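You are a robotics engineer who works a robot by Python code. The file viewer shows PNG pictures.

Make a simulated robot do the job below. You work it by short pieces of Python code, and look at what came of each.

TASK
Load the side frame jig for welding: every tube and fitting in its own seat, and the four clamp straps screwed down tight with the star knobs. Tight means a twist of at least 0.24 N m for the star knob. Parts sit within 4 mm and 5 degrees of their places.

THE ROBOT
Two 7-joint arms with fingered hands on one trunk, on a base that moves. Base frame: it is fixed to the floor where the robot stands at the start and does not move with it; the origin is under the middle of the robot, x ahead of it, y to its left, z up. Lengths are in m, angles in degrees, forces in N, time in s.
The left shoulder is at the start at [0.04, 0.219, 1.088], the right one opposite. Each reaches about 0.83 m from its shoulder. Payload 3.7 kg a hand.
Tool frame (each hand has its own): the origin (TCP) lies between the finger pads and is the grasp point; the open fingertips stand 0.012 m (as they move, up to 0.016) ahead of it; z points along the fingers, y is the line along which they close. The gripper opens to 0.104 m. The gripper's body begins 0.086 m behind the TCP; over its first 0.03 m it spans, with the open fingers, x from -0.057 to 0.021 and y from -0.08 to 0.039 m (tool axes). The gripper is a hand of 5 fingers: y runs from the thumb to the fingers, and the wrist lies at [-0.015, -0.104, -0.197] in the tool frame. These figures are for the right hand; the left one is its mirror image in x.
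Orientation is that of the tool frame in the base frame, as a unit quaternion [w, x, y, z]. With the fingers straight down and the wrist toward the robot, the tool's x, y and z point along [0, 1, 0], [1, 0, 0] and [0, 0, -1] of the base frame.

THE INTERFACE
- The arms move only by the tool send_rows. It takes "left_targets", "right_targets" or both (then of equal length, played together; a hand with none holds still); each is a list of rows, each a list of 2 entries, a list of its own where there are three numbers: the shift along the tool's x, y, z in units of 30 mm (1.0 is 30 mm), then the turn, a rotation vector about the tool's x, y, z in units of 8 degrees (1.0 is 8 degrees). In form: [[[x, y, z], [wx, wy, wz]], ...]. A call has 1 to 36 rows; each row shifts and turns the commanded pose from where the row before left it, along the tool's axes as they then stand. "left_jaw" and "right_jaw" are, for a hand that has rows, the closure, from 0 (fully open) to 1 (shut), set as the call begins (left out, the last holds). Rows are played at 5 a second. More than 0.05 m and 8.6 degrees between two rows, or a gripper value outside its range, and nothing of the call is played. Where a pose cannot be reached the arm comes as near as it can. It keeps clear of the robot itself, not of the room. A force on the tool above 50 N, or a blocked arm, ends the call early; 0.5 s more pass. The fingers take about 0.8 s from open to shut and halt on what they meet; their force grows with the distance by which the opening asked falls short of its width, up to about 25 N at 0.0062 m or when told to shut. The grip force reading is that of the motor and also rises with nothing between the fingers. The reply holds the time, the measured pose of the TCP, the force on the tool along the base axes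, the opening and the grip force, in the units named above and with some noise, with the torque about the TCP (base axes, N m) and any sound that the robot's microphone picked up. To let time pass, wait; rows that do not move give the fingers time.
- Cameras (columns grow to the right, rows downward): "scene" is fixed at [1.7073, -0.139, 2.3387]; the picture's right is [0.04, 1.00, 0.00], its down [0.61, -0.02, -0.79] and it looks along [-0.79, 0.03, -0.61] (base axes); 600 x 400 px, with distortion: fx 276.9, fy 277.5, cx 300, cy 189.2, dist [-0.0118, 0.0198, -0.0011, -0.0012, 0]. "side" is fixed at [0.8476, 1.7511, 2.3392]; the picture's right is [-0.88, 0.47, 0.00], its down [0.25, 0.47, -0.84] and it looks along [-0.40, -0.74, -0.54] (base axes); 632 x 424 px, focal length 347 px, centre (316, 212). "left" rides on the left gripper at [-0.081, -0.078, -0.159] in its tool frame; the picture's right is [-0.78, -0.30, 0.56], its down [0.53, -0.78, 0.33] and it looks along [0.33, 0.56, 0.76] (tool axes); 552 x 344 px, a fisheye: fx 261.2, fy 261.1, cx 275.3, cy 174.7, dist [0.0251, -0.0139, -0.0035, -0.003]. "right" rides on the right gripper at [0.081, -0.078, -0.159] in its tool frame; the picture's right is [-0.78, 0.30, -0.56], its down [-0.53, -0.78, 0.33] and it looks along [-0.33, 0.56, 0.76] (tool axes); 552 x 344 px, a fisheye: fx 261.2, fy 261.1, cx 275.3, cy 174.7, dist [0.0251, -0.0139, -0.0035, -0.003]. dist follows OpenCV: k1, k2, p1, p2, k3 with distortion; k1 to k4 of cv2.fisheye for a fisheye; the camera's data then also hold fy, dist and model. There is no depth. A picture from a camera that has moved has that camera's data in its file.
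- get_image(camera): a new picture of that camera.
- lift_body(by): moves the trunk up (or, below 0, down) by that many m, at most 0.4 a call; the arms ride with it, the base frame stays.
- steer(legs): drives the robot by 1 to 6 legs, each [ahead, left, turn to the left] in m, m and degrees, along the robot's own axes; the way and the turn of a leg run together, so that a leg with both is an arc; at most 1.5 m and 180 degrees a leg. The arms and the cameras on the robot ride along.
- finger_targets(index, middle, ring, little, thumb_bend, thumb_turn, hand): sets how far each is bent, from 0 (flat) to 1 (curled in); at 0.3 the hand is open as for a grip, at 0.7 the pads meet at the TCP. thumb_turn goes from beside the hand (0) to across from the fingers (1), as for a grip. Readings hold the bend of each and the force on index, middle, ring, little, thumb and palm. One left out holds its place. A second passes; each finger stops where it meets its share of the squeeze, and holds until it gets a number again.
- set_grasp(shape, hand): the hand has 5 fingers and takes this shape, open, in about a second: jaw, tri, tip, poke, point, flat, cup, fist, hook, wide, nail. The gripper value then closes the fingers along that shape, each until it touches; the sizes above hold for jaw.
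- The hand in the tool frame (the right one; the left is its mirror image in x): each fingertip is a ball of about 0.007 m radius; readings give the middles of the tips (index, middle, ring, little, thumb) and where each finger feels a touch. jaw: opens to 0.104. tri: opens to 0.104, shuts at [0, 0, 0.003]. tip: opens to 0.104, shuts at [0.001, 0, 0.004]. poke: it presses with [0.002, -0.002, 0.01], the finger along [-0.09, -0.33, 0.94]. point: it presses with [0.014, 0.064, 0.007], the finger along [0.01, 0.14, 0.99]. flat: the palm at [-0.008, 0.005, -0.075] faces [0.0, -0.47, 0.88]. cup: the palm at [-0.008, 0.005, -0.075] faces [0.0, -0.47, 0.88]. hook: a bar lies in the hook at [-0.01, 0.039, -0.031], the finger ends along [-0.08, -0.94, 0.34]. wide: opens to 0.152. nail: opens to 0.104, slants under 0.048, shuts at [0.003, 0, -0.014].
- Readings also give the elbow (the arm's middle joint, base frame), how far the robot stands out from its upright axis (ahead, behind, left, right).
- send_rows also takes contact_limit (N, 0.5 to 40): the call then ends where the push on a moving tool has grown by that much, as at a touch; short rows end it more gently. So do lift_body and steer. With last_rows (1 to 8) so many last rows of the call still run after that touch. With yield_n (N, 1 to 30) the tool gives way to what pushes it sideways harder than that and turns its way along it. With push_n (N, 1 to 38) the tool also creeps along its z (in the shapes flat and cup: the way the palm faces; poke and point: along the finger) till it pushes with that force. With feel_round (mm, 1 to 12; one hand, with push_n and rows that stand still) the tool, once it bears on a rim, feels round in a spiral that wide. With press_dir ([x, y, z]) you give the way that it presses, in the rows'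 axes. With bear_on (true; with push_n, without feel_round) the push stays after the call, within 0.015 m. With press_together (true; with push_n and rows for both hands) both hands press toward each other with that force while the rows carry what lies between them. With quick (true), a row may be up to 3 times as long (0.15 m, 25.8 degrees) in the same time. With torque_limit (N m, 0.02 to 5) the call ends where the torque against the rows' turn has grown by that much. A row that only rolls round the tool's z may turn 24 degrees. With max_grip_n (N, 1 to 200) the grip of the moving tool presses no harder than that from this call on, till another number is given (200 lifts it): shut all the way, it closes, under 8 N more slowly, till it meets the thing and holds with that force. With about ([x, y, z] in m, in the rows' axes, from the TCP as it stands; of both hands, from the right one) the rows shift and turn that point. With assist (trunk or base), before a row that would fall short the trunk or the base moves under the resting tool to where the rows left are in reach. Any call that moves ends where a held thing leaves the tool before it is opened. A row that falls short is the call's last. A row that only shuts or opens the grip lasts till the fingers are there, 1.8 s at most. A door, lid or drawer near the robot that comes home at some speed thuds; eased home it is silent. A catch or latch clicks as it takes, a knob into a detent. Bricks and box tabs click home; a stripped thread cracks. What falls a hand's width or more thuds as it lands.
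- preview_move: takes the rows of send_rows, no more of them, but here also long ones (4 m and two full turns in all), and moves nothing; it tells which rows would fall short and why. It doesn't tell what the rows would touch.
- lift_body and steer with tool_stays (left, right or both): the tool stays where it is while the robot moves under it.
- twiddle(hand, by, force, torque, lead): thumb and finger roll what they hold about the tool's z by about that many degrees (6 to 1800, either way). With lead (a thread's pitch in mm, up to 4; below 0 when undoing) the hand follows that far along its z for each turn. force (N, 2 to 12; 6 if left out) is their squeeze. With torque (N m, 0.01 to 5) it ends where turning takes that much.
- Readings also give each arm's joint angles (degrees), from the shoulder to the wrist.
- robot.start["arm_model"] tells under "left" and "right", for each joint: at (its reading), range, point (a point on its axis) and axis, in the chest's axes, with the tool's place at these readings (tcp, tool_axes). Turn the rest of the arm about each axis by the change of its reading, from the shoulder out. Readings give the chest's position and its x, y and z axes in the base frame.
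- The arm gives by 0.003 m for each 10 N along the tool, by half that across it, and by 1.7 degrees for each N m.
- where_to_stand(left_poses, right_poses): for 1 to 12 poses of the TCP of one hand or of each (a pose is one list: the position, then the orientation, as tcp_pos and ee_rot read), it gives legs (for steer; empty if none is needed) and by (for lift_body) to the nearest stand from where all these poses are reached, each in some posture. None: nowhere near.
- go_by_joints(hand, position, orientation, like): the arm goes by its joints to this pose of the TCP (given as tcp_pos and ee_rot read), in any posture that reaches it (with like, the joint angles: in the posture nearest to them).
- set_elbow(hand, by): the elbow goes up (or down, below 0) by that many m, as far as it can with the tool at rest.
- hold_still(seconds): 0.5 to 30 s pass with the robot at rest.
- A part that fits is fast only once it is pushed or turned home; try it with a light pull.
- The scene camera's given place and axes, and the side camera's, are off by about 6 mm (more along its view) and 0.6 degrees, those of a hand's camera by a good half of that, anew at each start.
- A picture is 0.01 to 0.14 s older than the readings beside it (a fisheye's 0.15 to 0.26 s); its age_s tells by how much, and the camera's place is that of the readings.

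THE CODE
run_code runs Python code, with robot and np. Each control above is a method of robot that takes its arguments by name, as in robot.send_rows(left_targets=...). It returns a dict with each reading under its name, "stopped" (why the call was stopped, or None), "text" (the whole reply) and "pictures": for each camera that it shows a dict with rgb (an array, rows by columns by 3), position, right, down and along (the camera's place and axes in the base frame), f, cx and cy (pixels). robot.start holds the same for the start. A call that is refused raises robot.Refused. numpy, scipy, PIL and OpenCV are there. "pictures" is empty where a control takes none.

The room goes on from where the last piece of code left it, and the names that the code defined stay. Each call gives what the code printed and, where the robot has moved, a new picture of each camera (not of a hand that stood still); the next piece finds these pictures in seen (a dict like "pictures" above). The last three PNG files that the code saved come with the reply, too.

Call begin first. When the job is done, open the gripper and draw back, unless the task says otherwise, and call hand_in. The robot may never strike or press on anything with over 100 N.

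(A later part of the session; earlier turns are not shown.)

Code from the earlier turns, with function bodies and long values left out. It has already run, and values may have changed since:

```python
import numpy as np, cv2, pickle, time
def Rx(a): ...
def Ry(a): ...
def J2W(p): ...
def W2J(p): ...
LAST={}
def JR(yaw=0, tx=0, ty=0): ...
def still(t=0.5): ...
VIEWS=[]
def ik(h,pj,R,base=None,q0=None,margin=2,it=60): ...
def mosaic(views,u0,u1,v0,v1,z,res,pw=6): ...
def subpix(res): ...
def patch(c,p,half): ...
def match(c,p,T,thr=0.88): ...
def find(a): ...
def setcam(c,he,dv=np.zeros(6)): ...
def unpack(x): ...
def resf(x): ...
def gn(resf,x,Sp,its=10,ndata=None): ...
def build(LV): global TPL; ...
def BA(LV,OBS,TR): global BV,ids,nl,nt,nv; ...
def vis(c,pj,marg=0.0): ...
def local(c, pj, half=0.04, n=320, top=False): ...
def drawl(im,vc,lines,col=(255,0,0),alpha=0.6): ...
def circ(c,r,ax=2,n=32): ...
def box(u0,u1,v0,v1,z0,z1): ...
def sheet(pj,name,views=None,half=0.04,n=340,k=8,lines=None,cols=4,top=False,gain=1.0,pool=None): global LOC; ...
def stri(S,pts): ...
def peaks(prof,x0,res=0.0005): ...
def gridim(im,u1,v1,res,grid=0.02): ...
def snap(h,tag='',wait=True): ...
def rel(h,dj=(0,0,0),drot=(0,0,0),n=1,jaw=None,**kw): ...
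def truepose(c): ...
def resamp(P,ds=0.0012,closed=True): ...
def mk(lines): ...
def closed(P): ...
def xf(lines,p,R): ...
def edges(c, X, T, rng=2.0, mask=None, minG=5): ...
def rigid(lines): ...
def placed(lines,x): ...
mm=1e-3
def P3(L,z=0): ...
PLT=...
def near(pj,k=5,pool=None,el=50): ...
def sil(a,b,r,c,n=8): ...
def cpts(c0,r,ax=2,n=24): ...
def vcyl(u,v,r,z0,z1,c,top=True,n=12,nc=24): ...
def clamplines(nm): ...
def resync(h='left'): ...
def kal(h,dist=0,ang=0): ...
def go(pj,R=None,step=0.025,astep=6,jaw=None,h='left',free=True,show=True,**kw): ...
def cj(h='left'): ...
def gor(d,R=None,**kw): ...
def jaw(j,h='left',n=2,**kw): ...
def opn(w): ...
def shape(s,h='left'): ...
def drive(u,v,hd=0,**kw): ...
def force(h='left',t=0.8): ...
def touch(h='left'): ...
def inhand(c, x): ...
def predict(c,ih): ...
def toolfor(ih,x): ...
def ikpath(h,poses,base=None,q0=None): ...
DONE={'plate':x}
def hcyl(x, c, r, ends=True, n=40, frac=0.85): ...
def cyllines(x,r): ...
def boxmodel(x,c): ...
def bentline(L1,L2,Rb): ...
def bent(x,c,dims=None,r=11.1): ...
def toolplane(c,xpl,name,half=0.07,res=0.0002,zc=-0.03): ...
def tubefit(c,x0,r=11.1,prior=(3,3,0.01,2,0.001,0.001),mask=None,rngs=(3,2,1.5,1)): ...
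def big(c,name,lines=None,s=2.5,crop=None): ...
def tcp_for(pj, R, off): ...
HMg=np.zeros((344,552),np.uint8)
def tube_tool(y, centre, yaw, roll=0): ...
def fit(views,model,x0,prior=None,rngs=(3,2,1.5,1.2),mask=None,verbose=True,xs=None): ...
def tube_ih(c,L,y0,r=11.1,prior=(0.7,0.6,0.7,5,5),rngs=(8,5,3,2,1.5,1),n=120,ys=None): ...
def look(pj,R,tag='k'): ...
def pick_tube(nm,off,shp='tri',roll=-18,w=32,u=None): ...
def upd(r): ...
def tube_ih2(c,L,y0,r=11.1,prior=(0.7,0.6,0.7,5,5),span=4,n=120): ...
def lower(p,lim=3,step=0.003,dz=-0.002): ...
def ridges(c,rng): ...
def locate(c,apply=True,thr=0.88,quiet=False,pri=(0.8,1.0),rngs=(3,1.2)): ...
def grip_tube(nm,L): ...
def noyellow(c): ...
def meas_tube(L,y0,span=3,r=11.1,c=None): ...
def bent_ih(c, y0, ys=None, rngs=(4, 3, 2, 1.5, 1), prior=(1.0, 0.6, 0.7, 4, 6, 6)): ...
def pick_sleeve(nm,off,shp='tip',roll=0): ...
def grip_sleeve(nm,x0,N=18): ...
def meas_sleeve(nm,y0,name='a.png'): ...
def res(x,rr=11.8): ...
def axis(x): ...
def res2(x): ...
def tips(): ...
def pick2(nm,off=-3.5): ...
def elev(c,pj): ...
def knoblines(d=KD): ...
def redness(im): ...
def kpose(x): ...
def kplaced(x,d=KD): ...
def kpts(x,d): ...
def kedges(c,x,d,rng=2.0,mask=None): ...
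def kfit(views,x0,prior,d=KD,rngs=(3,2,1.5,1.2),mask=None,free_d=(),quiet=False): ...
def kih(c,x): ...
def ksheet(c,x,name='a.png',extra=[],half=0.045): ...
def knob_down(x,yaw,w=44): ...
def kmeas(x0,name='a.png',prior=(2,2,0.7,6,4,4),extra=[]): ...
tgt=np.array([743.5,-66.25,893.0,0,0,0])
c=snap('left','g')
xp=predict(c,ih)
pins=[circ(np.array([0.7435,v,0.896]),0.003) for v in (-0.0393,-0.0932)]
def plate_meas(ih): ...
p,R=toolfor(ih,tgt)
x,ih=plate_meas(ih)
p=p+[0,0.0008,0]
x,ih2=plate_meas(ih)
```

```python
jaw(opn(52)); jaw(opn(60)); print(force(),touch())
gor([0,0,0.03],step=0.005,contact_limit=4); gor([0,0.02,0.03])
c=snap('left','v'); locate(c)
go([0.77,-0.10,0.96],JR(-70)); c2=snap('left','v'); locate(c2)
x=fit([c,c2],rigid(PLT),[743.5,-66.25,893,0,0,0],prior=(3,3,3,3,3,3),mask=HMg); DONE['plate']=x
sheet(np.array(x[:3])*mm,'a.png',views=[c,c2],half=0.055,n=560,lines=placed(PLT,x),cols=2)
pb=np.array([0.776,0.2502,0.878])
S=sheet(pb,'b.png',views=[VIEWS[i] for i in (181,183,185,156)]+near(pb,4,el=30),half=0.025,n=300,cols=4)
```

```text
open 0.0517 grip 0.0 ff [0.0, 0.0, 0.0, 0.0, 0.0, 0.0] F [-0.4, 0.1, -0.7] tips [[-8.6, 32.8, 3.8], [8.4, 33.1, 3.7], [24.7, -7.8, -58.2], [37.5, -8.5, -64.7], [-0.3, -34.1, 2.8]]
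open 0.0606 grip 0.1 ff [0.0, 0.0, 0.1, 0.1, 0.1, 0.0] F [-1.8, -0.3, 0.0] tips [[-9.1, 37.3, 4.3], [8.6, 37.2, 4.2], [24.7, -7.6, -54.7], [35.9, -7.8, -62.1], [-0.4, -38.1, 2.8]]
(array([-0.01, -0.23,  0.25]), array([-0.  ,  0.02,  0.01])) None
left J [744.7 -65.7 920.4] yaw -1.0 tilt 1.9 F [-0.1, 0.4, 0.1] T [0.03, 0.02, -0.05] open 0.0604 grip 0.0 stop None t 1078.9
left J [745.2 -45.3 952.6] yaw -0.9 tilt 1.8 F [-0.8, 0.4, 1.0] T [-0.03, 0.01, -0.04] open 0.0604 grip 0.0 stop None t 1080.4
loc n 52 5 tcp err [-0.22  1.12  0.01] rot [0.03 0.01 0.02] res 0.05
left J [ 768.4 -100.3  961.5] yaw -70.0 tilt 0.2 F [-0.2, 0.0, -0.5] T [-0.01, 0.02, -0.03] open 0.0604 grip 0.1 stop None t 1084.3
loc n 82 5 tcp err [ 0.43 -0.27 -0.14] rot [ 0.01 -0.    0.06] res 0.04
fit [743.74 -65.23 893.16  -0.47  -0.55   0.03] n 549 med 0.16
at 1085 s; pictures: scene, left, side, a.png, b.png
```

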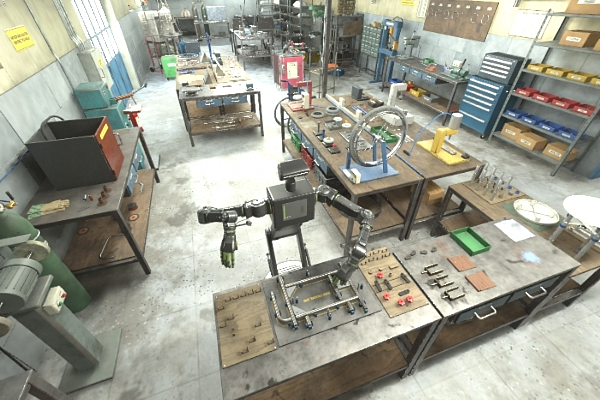

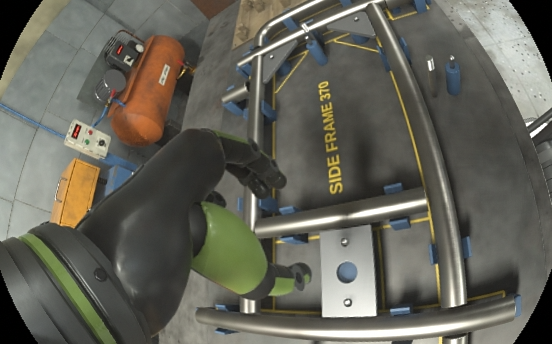

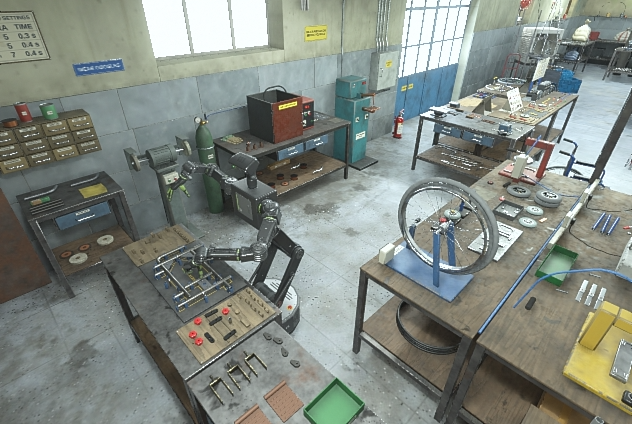

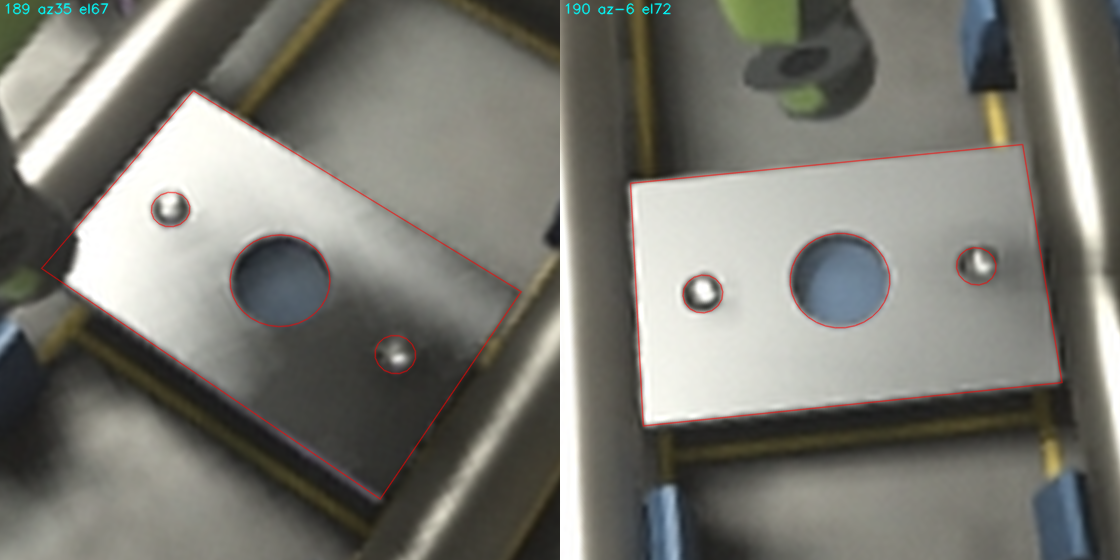

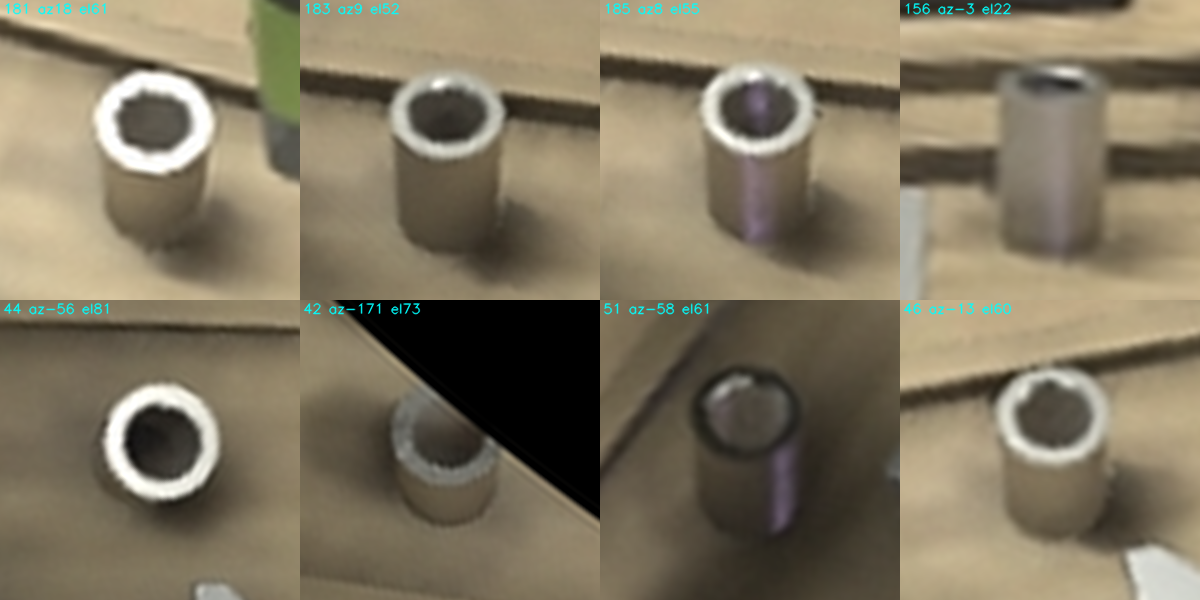

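```python
o_=vcyl(0.776,0.25,0.009,0.862,0.889,VIEWS[183]); print(type(o_),[np.shape(a) for a in o_], o_[0][:2], o_[1][:2])
o_=hcyl([614,199.9,880.4,0,50,0],VIEWS[183],12.5); print(o_[0][:2],o_[1][:2])
o_=rigid(PLT)([743.5,-66.25,893,0,0,0],VIEWS[183]); print(o_[0][:2],o_[1][:2])
```

```text
<class 'tuple'> [(48, 3), (48, 3)] [[0.0008 0.0003 0.0009]
 [0.0008 0.0003 0.0009]] [[0. 0. 1.]
 [0. 0. 1.]]
[[0.589  0.1878 0.8837]
 [0.5903 0.1878 0.8837]] [[1. 0. 0.]
 [1. 0. 0.]]
[[ 0.7185 -0.1057  0.893 ]
 [ 0.7185 -0.1045  0.893 ]] [[0. 1. 0.]
 [0. 1. 0.]]
at 1085 s; pictures: none, as the robot has not moved
```

```python
BD=dict(ro=9.0,ri=6.4,H=28.0)
def bush(x,c,d=None):
    d=d or BD
    Q=(Rx(x[3])@Ry(x[4]) if len(x)>=5 else np.eye(3)); p0=np.array(x[:3],float)
    th=np.linspace(0,2*np.pi,32,endpoint=False); e=np.c_[np.cos(th),np.sin(th),0*th]; t=np.c_[-np.sin(th),np.cos(th),0*th]
    X=[e*d['ro'],e*d['ri']]; T=[t,t]
    cam=Q.T@(W2J(np.array(c['position']))*1e3-p0); az=np.arctan2(cam[1],cam[0])
    for s_ in (1,-1):
        a=az+s_*np.pi/2; zz=np.linspace(-3,-d['H']+2,10)
        X.append(np.c_[0*zz+d['ro']*np.cos(a),0*zz+d['ro']*np.sin(a),zz]); T.append(np.tile([0,0,1.],(10,1)))
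    a=az+np.linspace(-1.2,1.2,12); X.append(np.c_[d['ro']*np.cos(a),d['ro']*np.sin(a),0*a-d['H']]); T.append(np.c_[-np.sin(a),np.cos(a),0*a])
    return (p0+np.vstack(X)@Q.T)*mm, np.vstack(T)@Q.T
vs=[VIEWS[i] for i in (181,183,185,44,46,51,156)]
m=lambda x,c: bush(x[:3],c,dict(ro=x[3],ri=x[4],H=x[5]))
xb=fit(vs,m,[776,250.2,889.5,9,6.4,28],prior=(3,3,3,1,1,3),rngs=(2,1.5,1.2,1))
BD=dict(ro=xb[3],ri=xb[4],H=xb[5])
def bsheet(c,x,name='a.png',extra=[],half=0.04):
    return sheet(np.array([x[0],x[1],x[2]-12])*mm,name,views=[c],half=half,n=640,lines=[[q] for q in bush(x,c)[0]]+list(extra))
go([0.72,-0.05,0.98],JR(-30))
drive(0.222,0.05,0)
for yaw in [-90,-60,-30,0]: print(yaw,ik('left',np.array([0.776,0.25,0.886]),JR(yaw)))
```

```text
fit [776.4  249.63 888.71   9.08   6.21  27.07] n 477 med 0.31
left J [721.  -50.1 980.7] yaw -29.8 tilt 0.1 F [-0.1, 0.4, -0.4] T [-0.02, 0.01, -0.02] open 0.0604 grip 0.1 stop None t 1087.0
base [0.225  0.0565 0.2703] None
-90 (array([ 71.5,  37.1, -79.2,  60.5, 113.7, -70.3, -76.1]), np.float64(0.1))
-60 (array([ 70.5,  46.6, -82.4,  79.7,  99.2, -49.2, -36.2]), np.float64(0.1))
-30 (array([ 69.9,  49.7, -84.3,  93.3,  64.8, -45.5,  19.5]), np.float64(0.0))
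0 (array([ 68.4,  45.9, -83.6,  99.3,  41.1, -63.3,  63.2]), np.float64(0.0))
at 1090 s; pictures: scene, right, left, side
```

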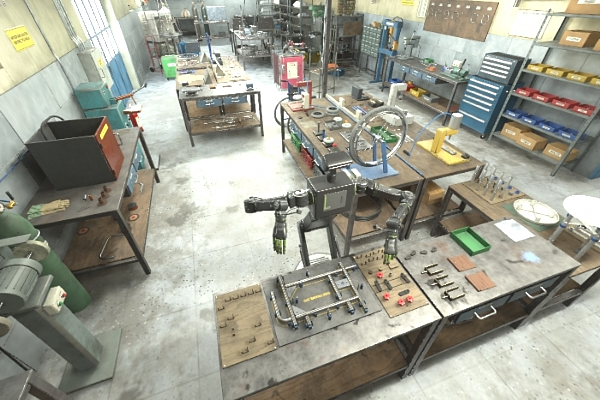

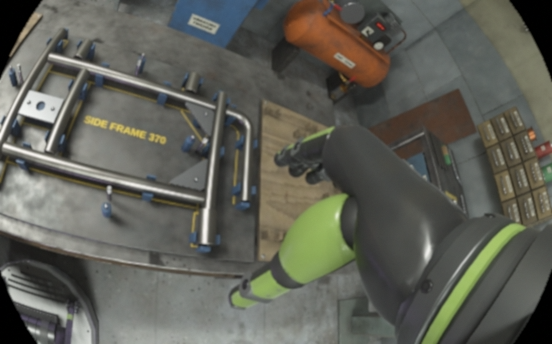

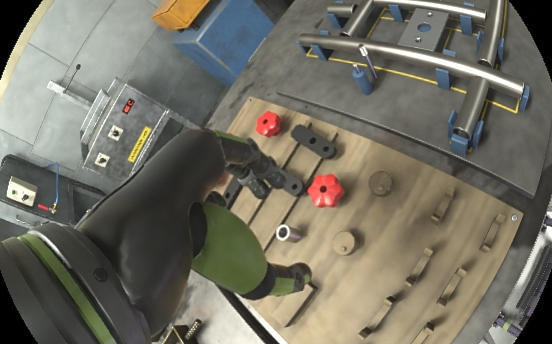

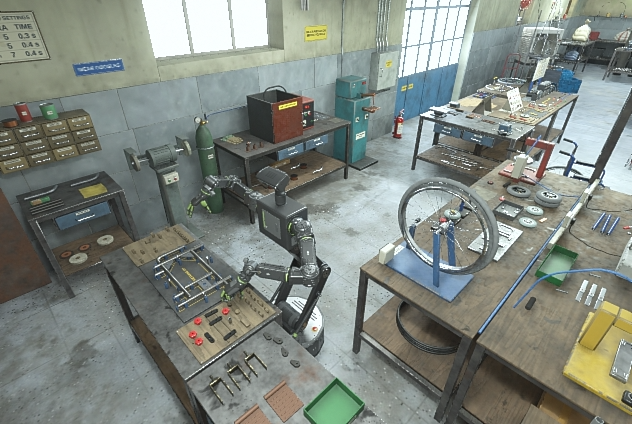

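```python
R=JR(-20); pg=tcp_for(np.array([776.4,249.6,881.7])*mm,R,[0,0,3.5])
go(pg+[0,0,0.07],R,jaw=opn(30)); go(pg+[0,0,0.025],R,step=0.012)
c=snap('left','g'); locate(c); x=fit([c],bush,[776.4,249.6,888.7],prior=(3,3,0.01)); d=inhand(c,[*x,0])[0]*1e3; print(d)
go(pg+W2J(R@np.array([d[0],d[1],0]))*mm*0.6,step=0.004,contact_limit=2.5); print(force(),touch())
c=snap('left','g'); locate(c); x=fit([c],bush,x,prior=(3,3,0.01)); d=inhand(c,[*x,0])[0]*1e3; print(d); bsheet(c,x)
```

```text
left J [775.6 249.4 955.7] yaw -19.7 tilt 0.3 F [0.5, -0.5, 0.1] T [0.01, -0.01, -0.02] open 0.0283 grip 0.0 stop None t 1091.5
left J [775.3 249.3 911.4] yaw -19.8 tilt 0.1 F [0.4, 0.4, 0.6] T [0.02, 0.0, 0.0] open 0.0283 grip 0.1 stop None t 1092.9
loc n 14 0 tcp err [-0.    0.39 -0.34] rot [0.01 0.   0.  ] res 0.02
fit [775.81 249.18 888.7 ] n 83 med 0.3
[-0.2603  0.5807 22.6644]
left J [775.8 249.3 885.4] yaw -19.8 tilt 0.3 F [0.4, 0.0, 0.4] T [0.01, 0.02, -0.01] open 0.0283 grip 0.1 stop None t 1095.6
(array([0.43, 0.14, 0.28]), array([ 0.  , -0.02, -0.01])) None
loc n 3 0 tcp err [ 0.   -0.17  0.17] rot [-0. -0. -0.] res 0.04
fit [776.92 249.75 888.7 ] n 71 med 0.4
[ 0.9292  0.8494 -3.1319]
at 1097 s; pictures: scene, left, side, a.png
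```

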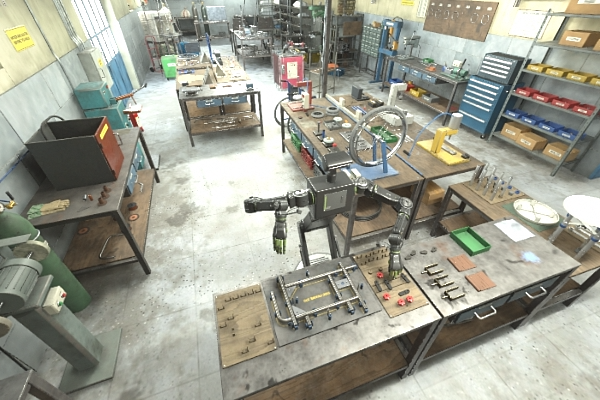

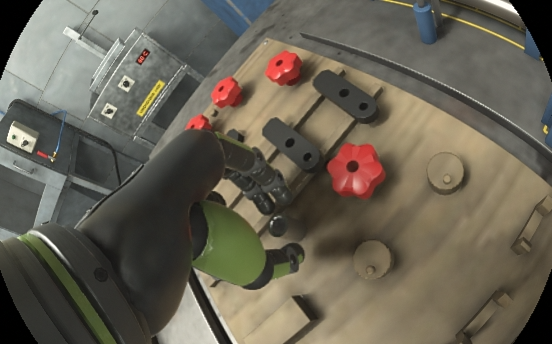

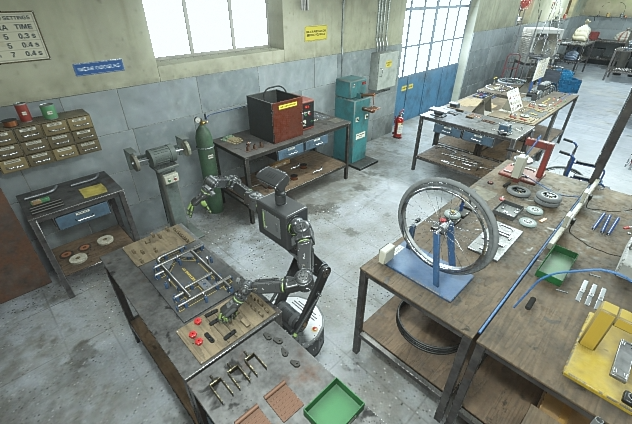

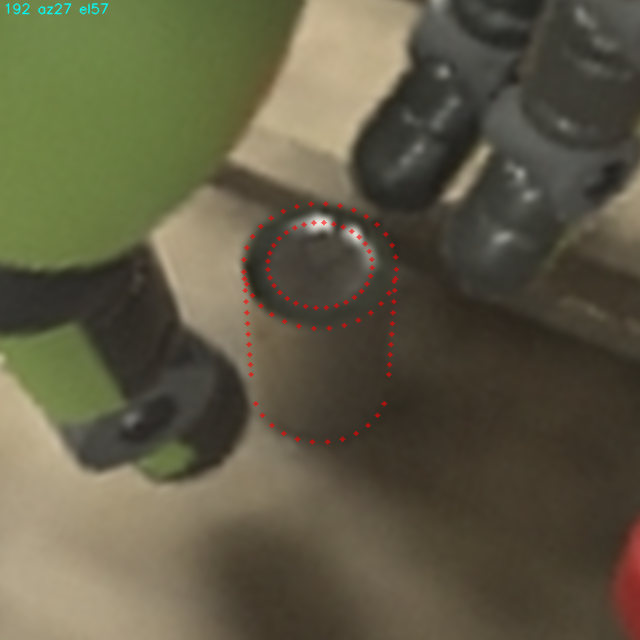

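```python
jaw(opn(22)); jaw(1.0,max_grip_n=6,n=4); still(1.0); print(tips()[[0,1,4]],touch(),force())
def bmeas(ih,name='a.png',prior=(2,2,0.4,4,4),extra=[]):
    c=snap('left','g'); locate(c); pt,Rt=truepose(c)
    p0=W2J(pt+Rt@(ih[0]*mm))*1e3; ax=W2J(Rt@ih[1])  # axis pointing up
    x0=[*p0,-np.degrees(np.arcsin(ax[1])),np.degrees(np.arcsin(ax[0]))]
    x=fit([c],bush,x0,prior=prior,rngs=(2.5,2,1.5,1)); Q=Rx(x[3])@Ry(x[4])
    ih2=(Rt.T@(J2W(x[:3]*mm)-pt)*1e3, Rt.T@J2W(Q[:,2])); print('top in hand',np.round(ih2[0],1),np.round(np.degrees(ih2[1][:2]),1),'bottom',np.round(x[:3]-Q[:,2]*27,1))
    bsheet(c,x,name,extra); return x,ih2
t=touch()
if all(t[i] is not None for i in (0,1,4)):
    xb,ihb=bmeas((np.array([0.5,0.5,-3.3]),np.array([0,0,-1.])),'b.png')
    gor([0,0,0.03],step=0.004); print(force(),touch())
    xb,ihb=bmeas(ihb)
```

```text
open 0.0228 grip 0.0 ff [0.0, 0.0, 0.0, 0.0, 0.0, 0.1] F [0.5, -0.1, 0.6] tips [[-9.1, 17.6, 4.2], [7.7, 17.9, 4.4], [24.9, -6.9, -55.7], [37.2, -8.2, -62.3], [0.0, -19.0, 2.8]]
open 0.0115 grip 4.1 ff [1.6, 2.2, 0.1, 0.1, 3.2, 0.1] F [-0.7, 0.5, 0.3] tips [[-9.3, 11.7, 3.9], [9.3, 10.8, 4.5], [24.9, -7.1, -59.6], [35.9, -8.0, -66.0], [-0.5, -14.4, 2.9]]
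[[ -9.3  11.7   3.9]
 [  9.3  10.8   4.5]
 [ -0.5 -14.4   2.9]] [[-0.0061, 0.0066, 0.0045], [0.0059, 0.0056, 0.0039], None, None, [0.0003, -0.0082, 0.0035]] (array([0.02, 0.29, 0.09]), array([ 0.01, -0.01,  0.  ]))
loc n 7 0 tcp err [ 0.01 -0.18  0.18] rot [-0. -0. -0.] res 0.01
fit [777.18 248.79 888.82  -1.26   2.52] n 73 med 0.34
top in hand [ 0.1  1.4 -3.2] [2.  2.1] bottom [776.  248.2 861.9]
left J [775.9 249.3 915. ] yaw -19.8 tilt 0.2 F [-0.1, -0.1, 0.0] T [0.04, 0.0, 0.0] open 0.0115 grip 5.5 stop None t 1103.9
(array([ 0.  ,  0.18, -0.33]), array([-0.02,  0.01,  0.  ])) [[-0.005, 0.0069, 0.0037], [0.0059, 0.0068, 0.0041], None, None, [0.0009, -0.0085, 0.0033]]
loc n 16 0 tcp err [-0.01 -0.02  0.01] rot [-0.  0.  0.] res 0.01
fit [776.56 248.63 918.14   0.26   2.12] n 78 med 0.22
top in hand [-0.5  1.  -3.1] [0.5 2.2] bottom [775.6 248.8 891.2]
at 1105 s; pictures: scene, left, side, b.png, a.png
```

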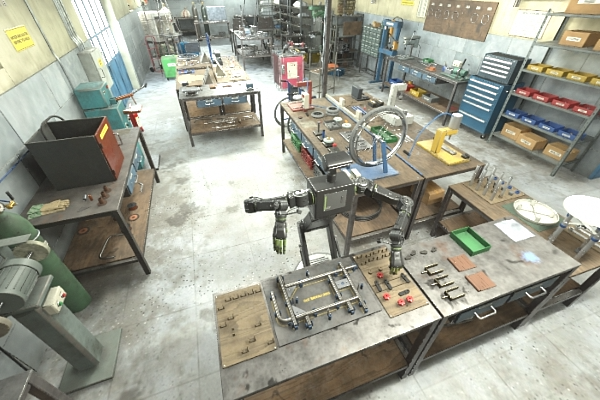

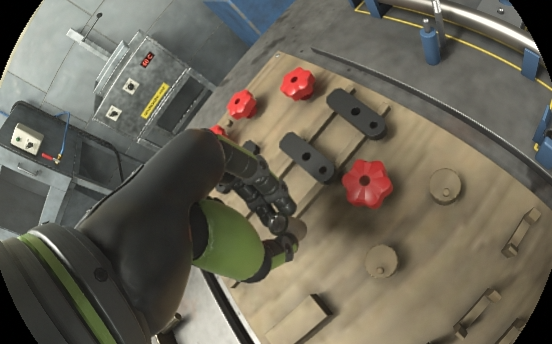

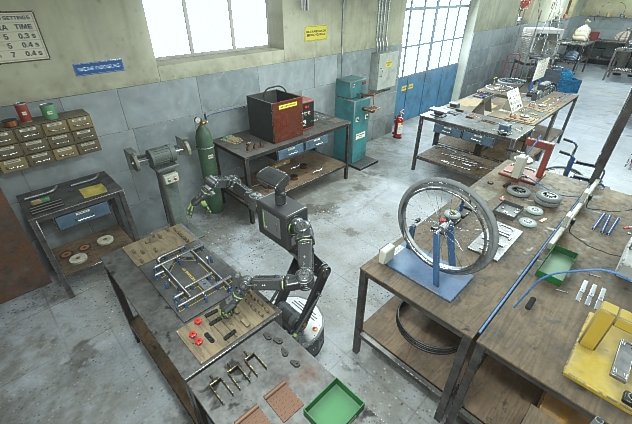

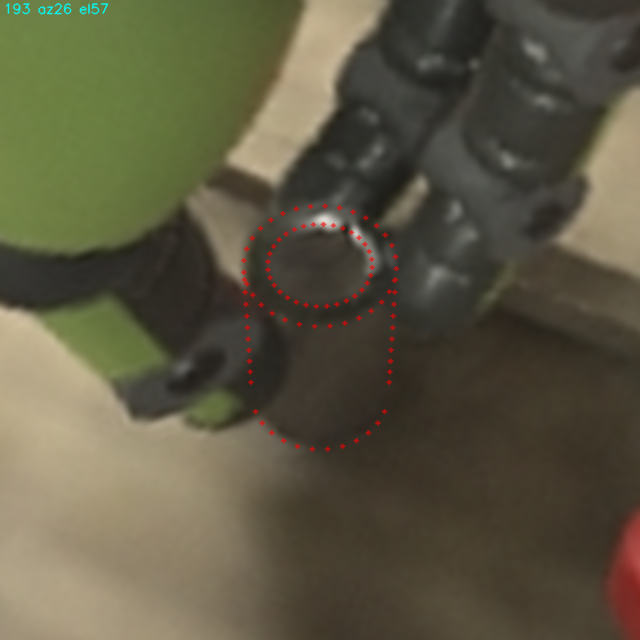

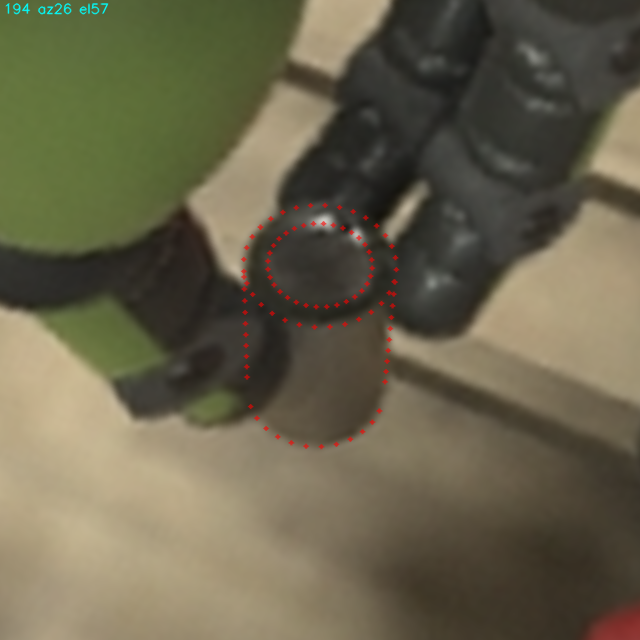

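```python
gor([0,0,0.07],step=0.012)
drive(0.222,-0.2,0); print(cj(),touch())
def btool(ihb,bottom,yaw):
    ax=ihb[1]/np.linalg.norm(ihb[1]); z=np.array([0,0,-1.]); w=np.cross(z,ax)
    from scipy.spatial.transform import Rotation as Ro
    Q=Ro.from_rotvec(w).as_matrix(); R=JR(yaw)@Q.T
    return np.array(bottom)*mm-W2J(R@((ihb[0]-ax*27)*mm)),R
ihb=(ihb[0],np.array([0.005,0.02,-1]))
p,R=btool(ihb,[743.7,-65.3,887],-20); print(p)
go(p+[0,0,0.07],R); go(p+[0,0,0.014],R,step=0.008)
hole=[circ(np.array([0.7437,-0.06525,0.8932]),0.0098)]
xb,ihb=bmeas(ihb,extra=hole)
```

```text
left J [775.5 250.  984.9] yaw -19.8 tilt 0.1 F [-0.3, -0.4, 0.1] T [-0.03, 0.01, 0.02] open 0.0111 grip 5.7 stop None t 1107.3
base [ 0.2231 -0.1972  0.0703] None
[ 0.7727 -0.0044  0.9839] [[-0.005, 0.0063, 0.0045], [0.0068, 0.007, 0.0043], None, None, [0.0009, -0.0077, 0.0033]]
[ 0.743  -0.0645  0.9109]
left J [743.2 -65.1 982.2] yaw -19.8 tilt 1.1 F [-0.4, 0.9, 0.6] T [0.04, 0.04, 0.01] open 0.0114 grip 4.4 stop None t 1111.9
left J [742.3 -64.8 925.1] yaw -19.8 tilt 1.1 F [0.6, 1.0, -0.1] T [0.0, 0.0, 0.01] open 0.0108 grip 4.6 stop None t 1114.3
loc n 6 5 tcp err [ 0.89 -0.63  0.48] rot [-0.01 -0.03  0.02] res 0.61
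fit [743.36 -64.48 928.96  -2.46   1.96] n 69 med 0.24
top in hand [ 1.1  0.  -3.2] [3.  2.2] bottom [742.4 -65.6 902. ]
at 1115 s; pictures: scene, right, left, side, a.png
```

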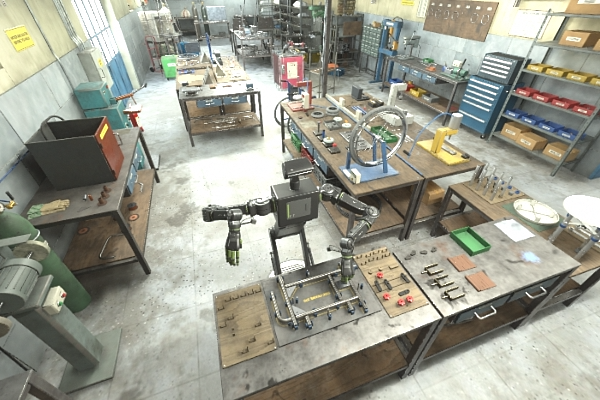

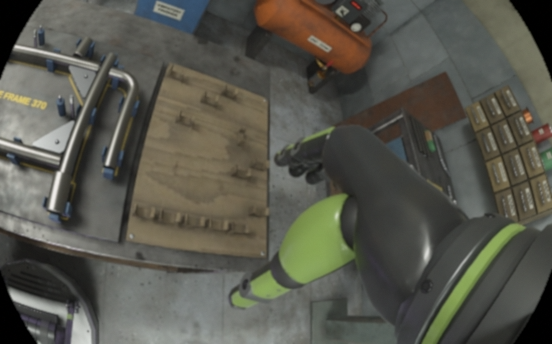

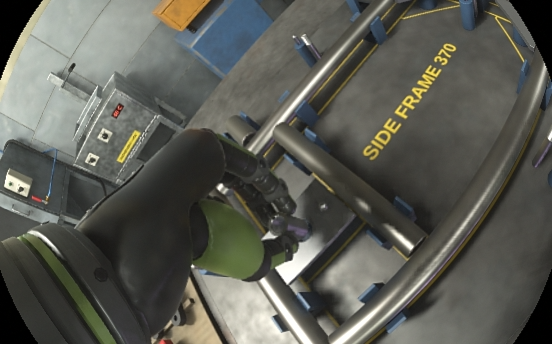

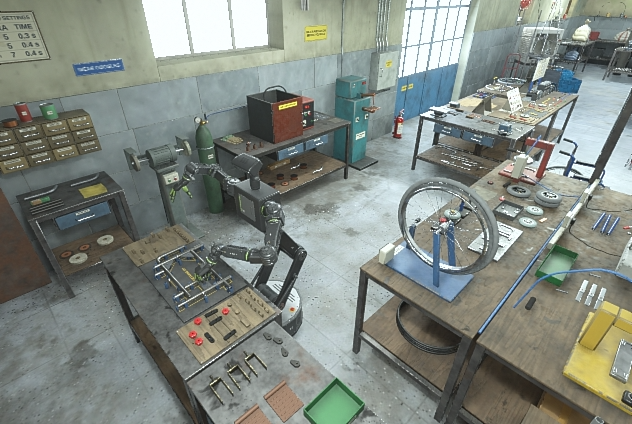

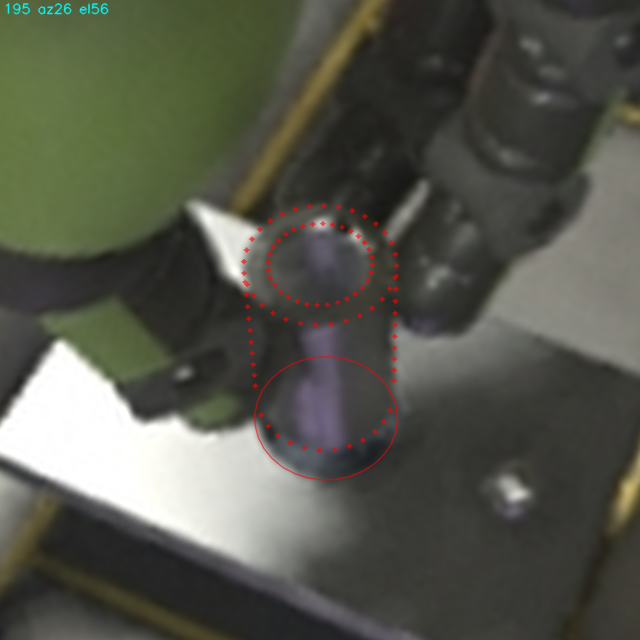

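```python
p=p+[0.0009,0.0002,0]
go(p+[0,0,0.008],step=0.002,contact_limit=2,free=False); print(force())
xb,ihb2=bmeas(ihb,extra=hole)
```

```text
left J [743.1 -62.8 919.4] yaw -19.8 tilt 1.1 F [0.6, 0.0, -0.9] T [0.02, 0.04, 0.02] open 0.0099 grip 5.2 stop None t 1116.4
(array([ 0.28,  0.09, -0.24]), array([-0.  ,  0.02,  0.02]))
loc n 12 5 tcp err [0.82 0.06 0.37] rot [-0.01 -0.02  0.01] res 0.1
fit [744.17 -61.76 923.06  -8.19   4.83] n 70 med 0.4
top in hand [ 0.9 -0.  -3.2] [9.3 2.9] bottom [741.9 -65.6 896.4]
at 1118 s; pictures: scene, left, side, a.png
```

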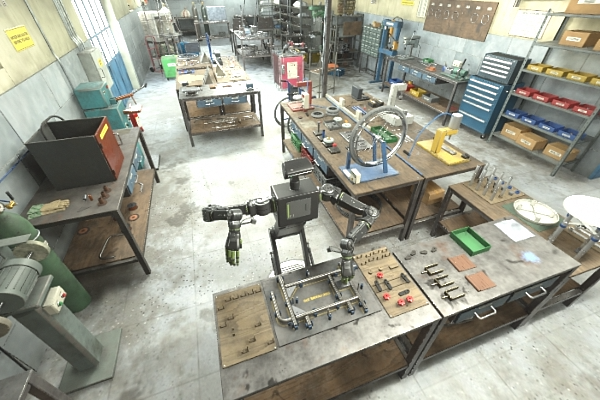

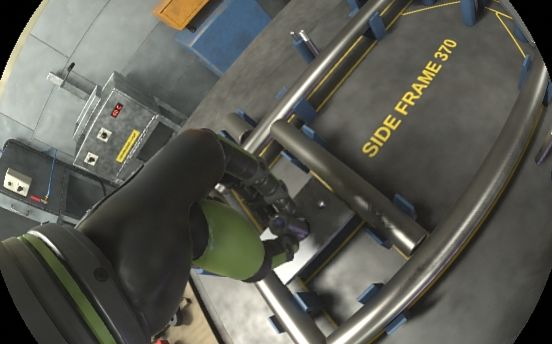

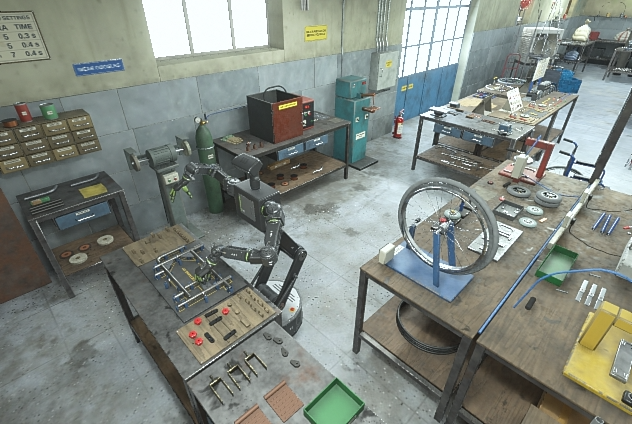

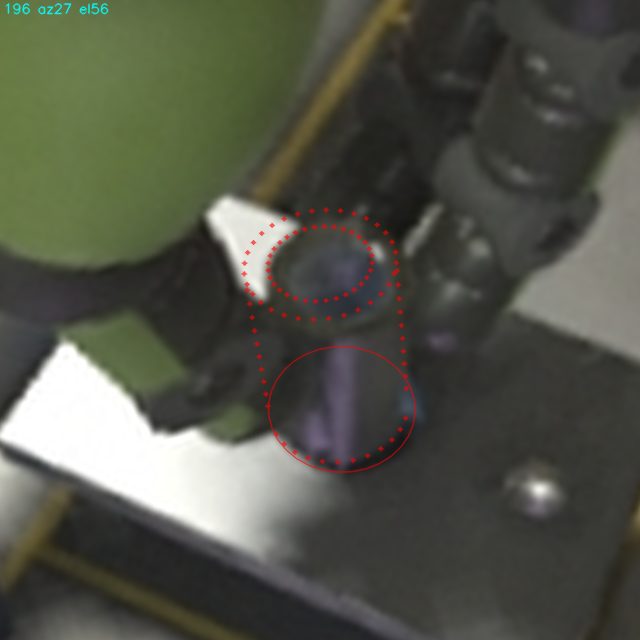

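```python
print(tips()[[0,1,4]],touch(),LAST['left_finger forces'])
cs=[snap('left','g') for i in range(4)]
c=dict(cs[-1]); c['rgb']=np.clip(255*(np.mean([q['rgb'] for q in cs],0)/255)**0.7*1.25,0,255).astype(np.uint8); locate(cs[-1])
for k in ('position','right','down','along'): c[k]=cs[-1][k]
S=sheet(np.array([0.7437,-0.06525,0.905]),'a.png',views=[c],half=0.03,n=840,lines=hole)
print(tips()[[0,1,4]],touch())
```

```text
[[ -8.4  11.5   4.4]
 [  9.3  10.8   4.5]
 [  1.6 -13.5   3.6]] [[-0.0054, 0.007, 0.0042], [0.0059, 0.0071, 0.0046], None, None, [0.0007, -0.0079, 0.0029]] [2.3, 3.2, 0.0, 0.1, 4.1, 0.1]
loc n 9 5 tcp err [0.69 0.21 0.63] rot [-0.01 -0.02  0.01] res 0.32
[[ -8.4  11.5   4.4]
 [  9.3  10.8   4.5]
 [  1.6 -13.5   3.6]] [[-0.0052, 0.0069, 0.0032], [0.0049, 0.0064, 0.0041], None, None, [0.0013, -0.0076, 0.003]]
at 1120 s; pictures: scene, side, a.png
```

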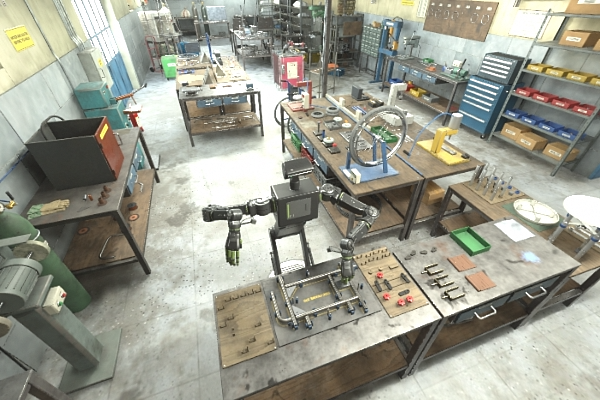

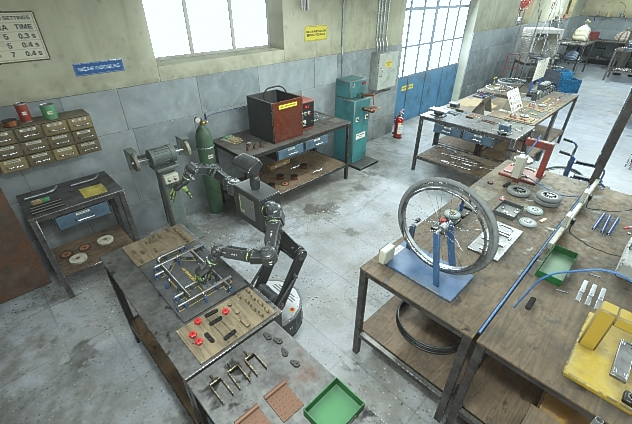

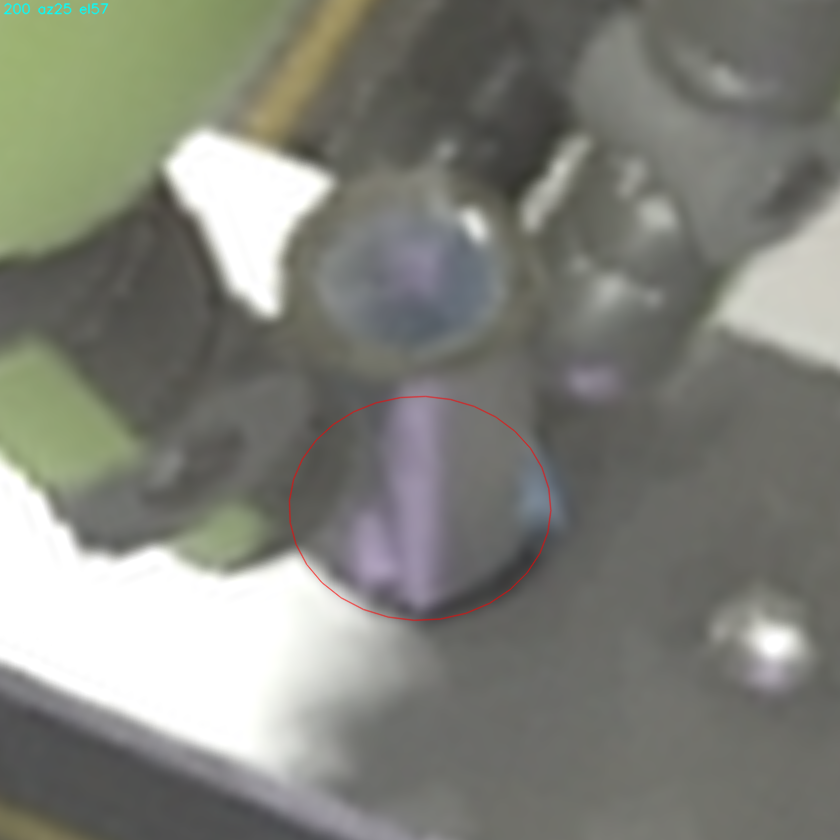

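```python
def bright(n=3,g=0.7,k=1.25,loc=True):
    cs=[snap('left','g') for i in range(n)]
    if loc: locate(cs[-1])
    c=dict(cs[-1]); c['rgb']=np.clip(255*(np.mean([q['rgb'] for q in cs],0)/255)**g*k,0,255).astype(np.uint8); return c
gor([0.0013,-0.0010,0],step=0.002,contact_limit=2)
c=bright(); S=sheet(np.array([0.7437,-0.06525,0.905]),'a.png',views=[c],half=0.03,n=840,lines=hole)
print(tips()[[0,1,4]],touch())
```

```text
left J [743.5 -64.6 918.7] yaw -19.8 tilt 1.1 F [0.8, 0.3, -0.4] T [0.04, 0.0, 0.01] open 0.0101 grip 5.0 stop None t 1120.3
loc n 1 5 tcp err [-1.04 -0.34  0.52] rot [-0.02  0.01 -0.01] res 1.01
[[ -7.4  10.3   3.8]
 [  9.2   9.7   3.3]
 [  0.3 -14.7   2.9]] [[-0.0049, 0.0069, 0.0042], [0.0055, 0.0059, 0.0037], None, None, [0.0013, -0.0091, 0.0028]]
at 1122 s; pictures: scene, side, a.png
```

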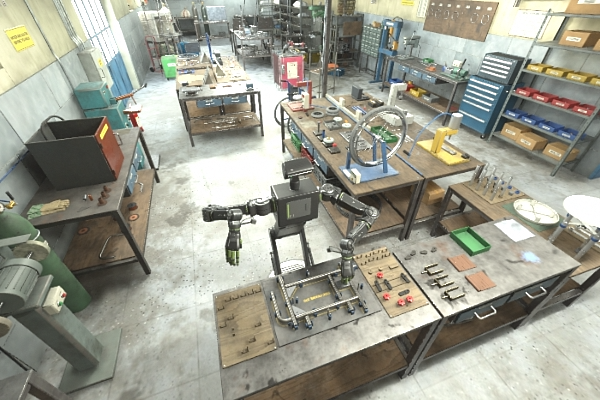

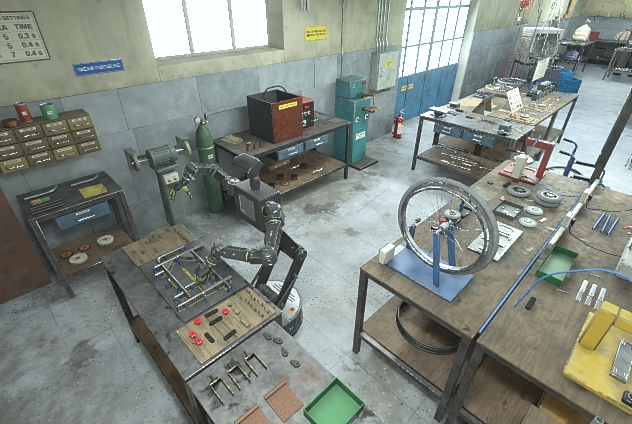

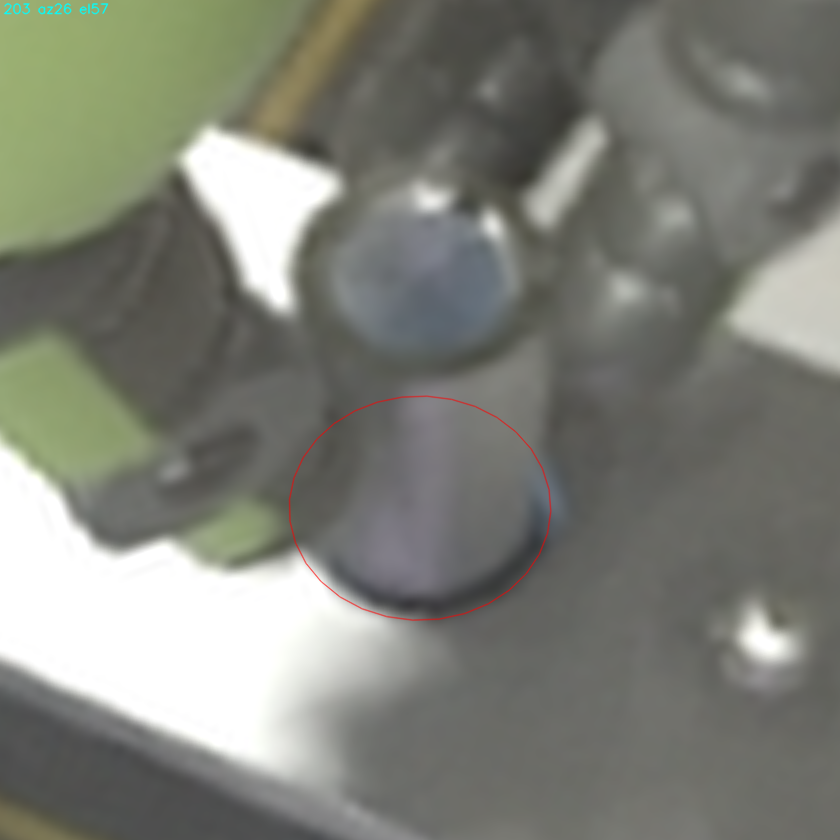

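```python
q=cj()+[0.0006,-0.0004,0]; q[2]=0.9095
go(q,step=0.0015,contact_limit=2,free=False); print(force(),touch())
c=bright(); S=sheet(np.array([0.7437,-0.06525,0.905]),'a.png',views=[c],half=0.03,n=840,lines=hole)
```

```text
STOPPED: stopped in row 5 (left hand): the force on the tool changed by as much as was asked; the commanded pose now lies on the row's line, as far along as the tool got
left J [744.7 -64.7 917.1] yaw -19.8 tilt 1.1 F [-0.3, -0.7, 1.3] T [-0.02, -0.05, 0.0] open 0.0101 grip 4.7 stop stopped in row 5 (left hand): the force on the tool changed by as much as was asked; the commanded pose now lies on the row's line, as far along as the tool got t 1123.3
(array([-0.64, -0.13,  0.42]), array([ 0.03, -0.02,  0.  ])) [[-0.0051, 0.0063, 0.0036], [0.006, 0.0061, 0.0039], None, None, [0.0011, -0.0087, 0.0025]]
loc n 3 5 tcp err [ 0.91 -0.69  0.38] rot [-0.01 -0.02  0.01] res 0.37
at 1126 s; pictures: scene, side, a.png
```

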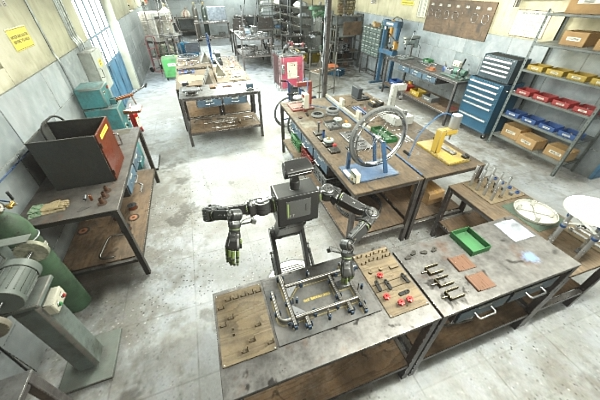

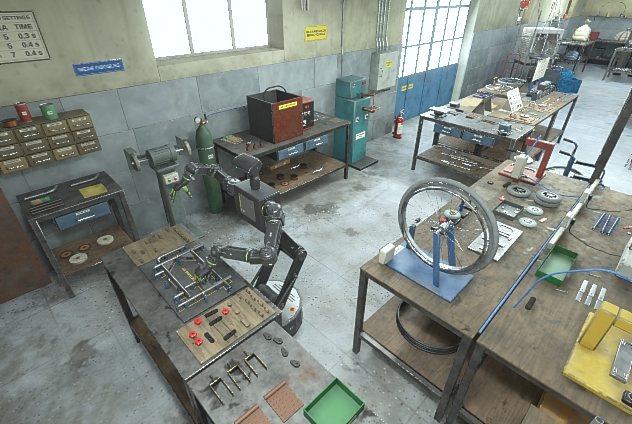

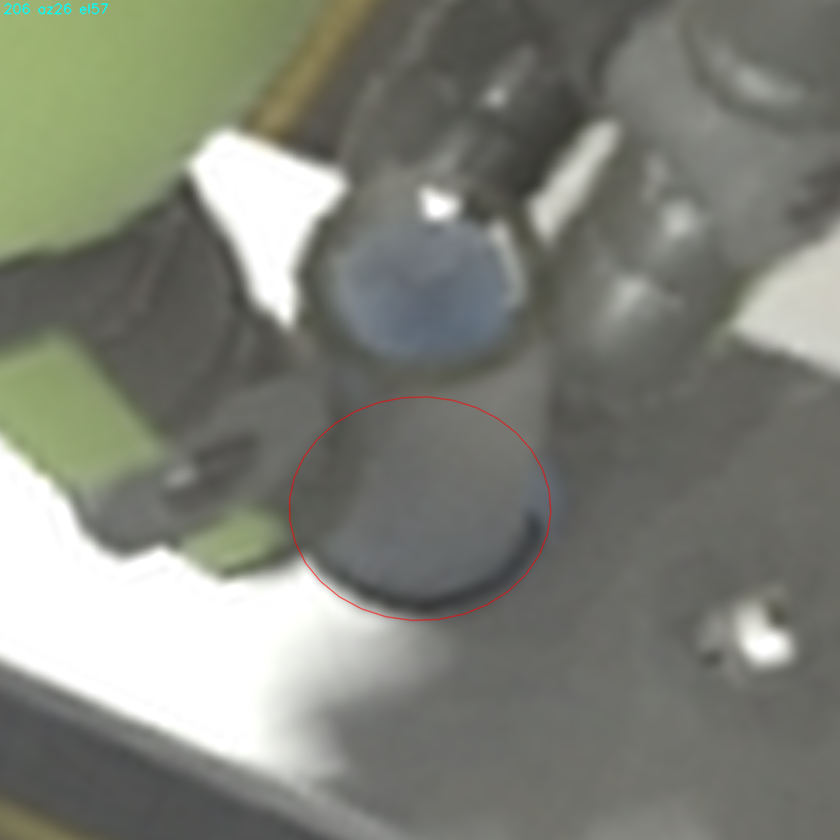

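```python
gor([-0.0003,-0.0011,0],step=0.0012); print(force())
q=cj(); q[2]=0.9095
go(q,step=0.0015,contact_limit=2,free=False); print(force(),touch())
c=bright(); S=sheet(np.array([0.7437,-0.06525,0.905]),'a.png',views=[c],half=0.03,n=840,lines=hole)
```

```text
left J [743.4 -66.2 917.8] yaw -19.8 tilt 1.1 F [-1.0, -0.1, -0.5] T [0.02, 0.01, -0.02] open 0.0106 grip 3.5 stop None t 1126.2
(array([0.04, 0.07, 0.  ]), array([ 0.  , -0.03, -0.03]))
STOPPED: stopped in row 8 (left hand): the force on the tool changed by as much as was asked; the commanded pose now lies on the row's line, as far along as the tool got
left J [745.6 -67.3 912.3] yaw -19.8 tilt 1.1 F [-1.6, 0.9, 0.2] T [0.0, 0.01, -0.01] open 0.0122 grip 5.3 stop stopped in row 8 (left hand): the force on the tool changed by as much as was asked; the commanded pose now lies on the row's line, as far along as the tool got t 1129.3
(array([-1.1 , -0.07,  0.28]), array([-0.03,  0.03, -0.01])) [[-0.0046, 0.0071, 0.0032], [0.006, 0.006, 0.004], None, None, [0.0017, -0.0088, 0.0023]]
loc n 2 5 tcp err [-0.94  0.16  0.52] rot [-0.02  0.    0.  ] res 0.15
at 1132 s; pictures: scene, left, side, a.png
```

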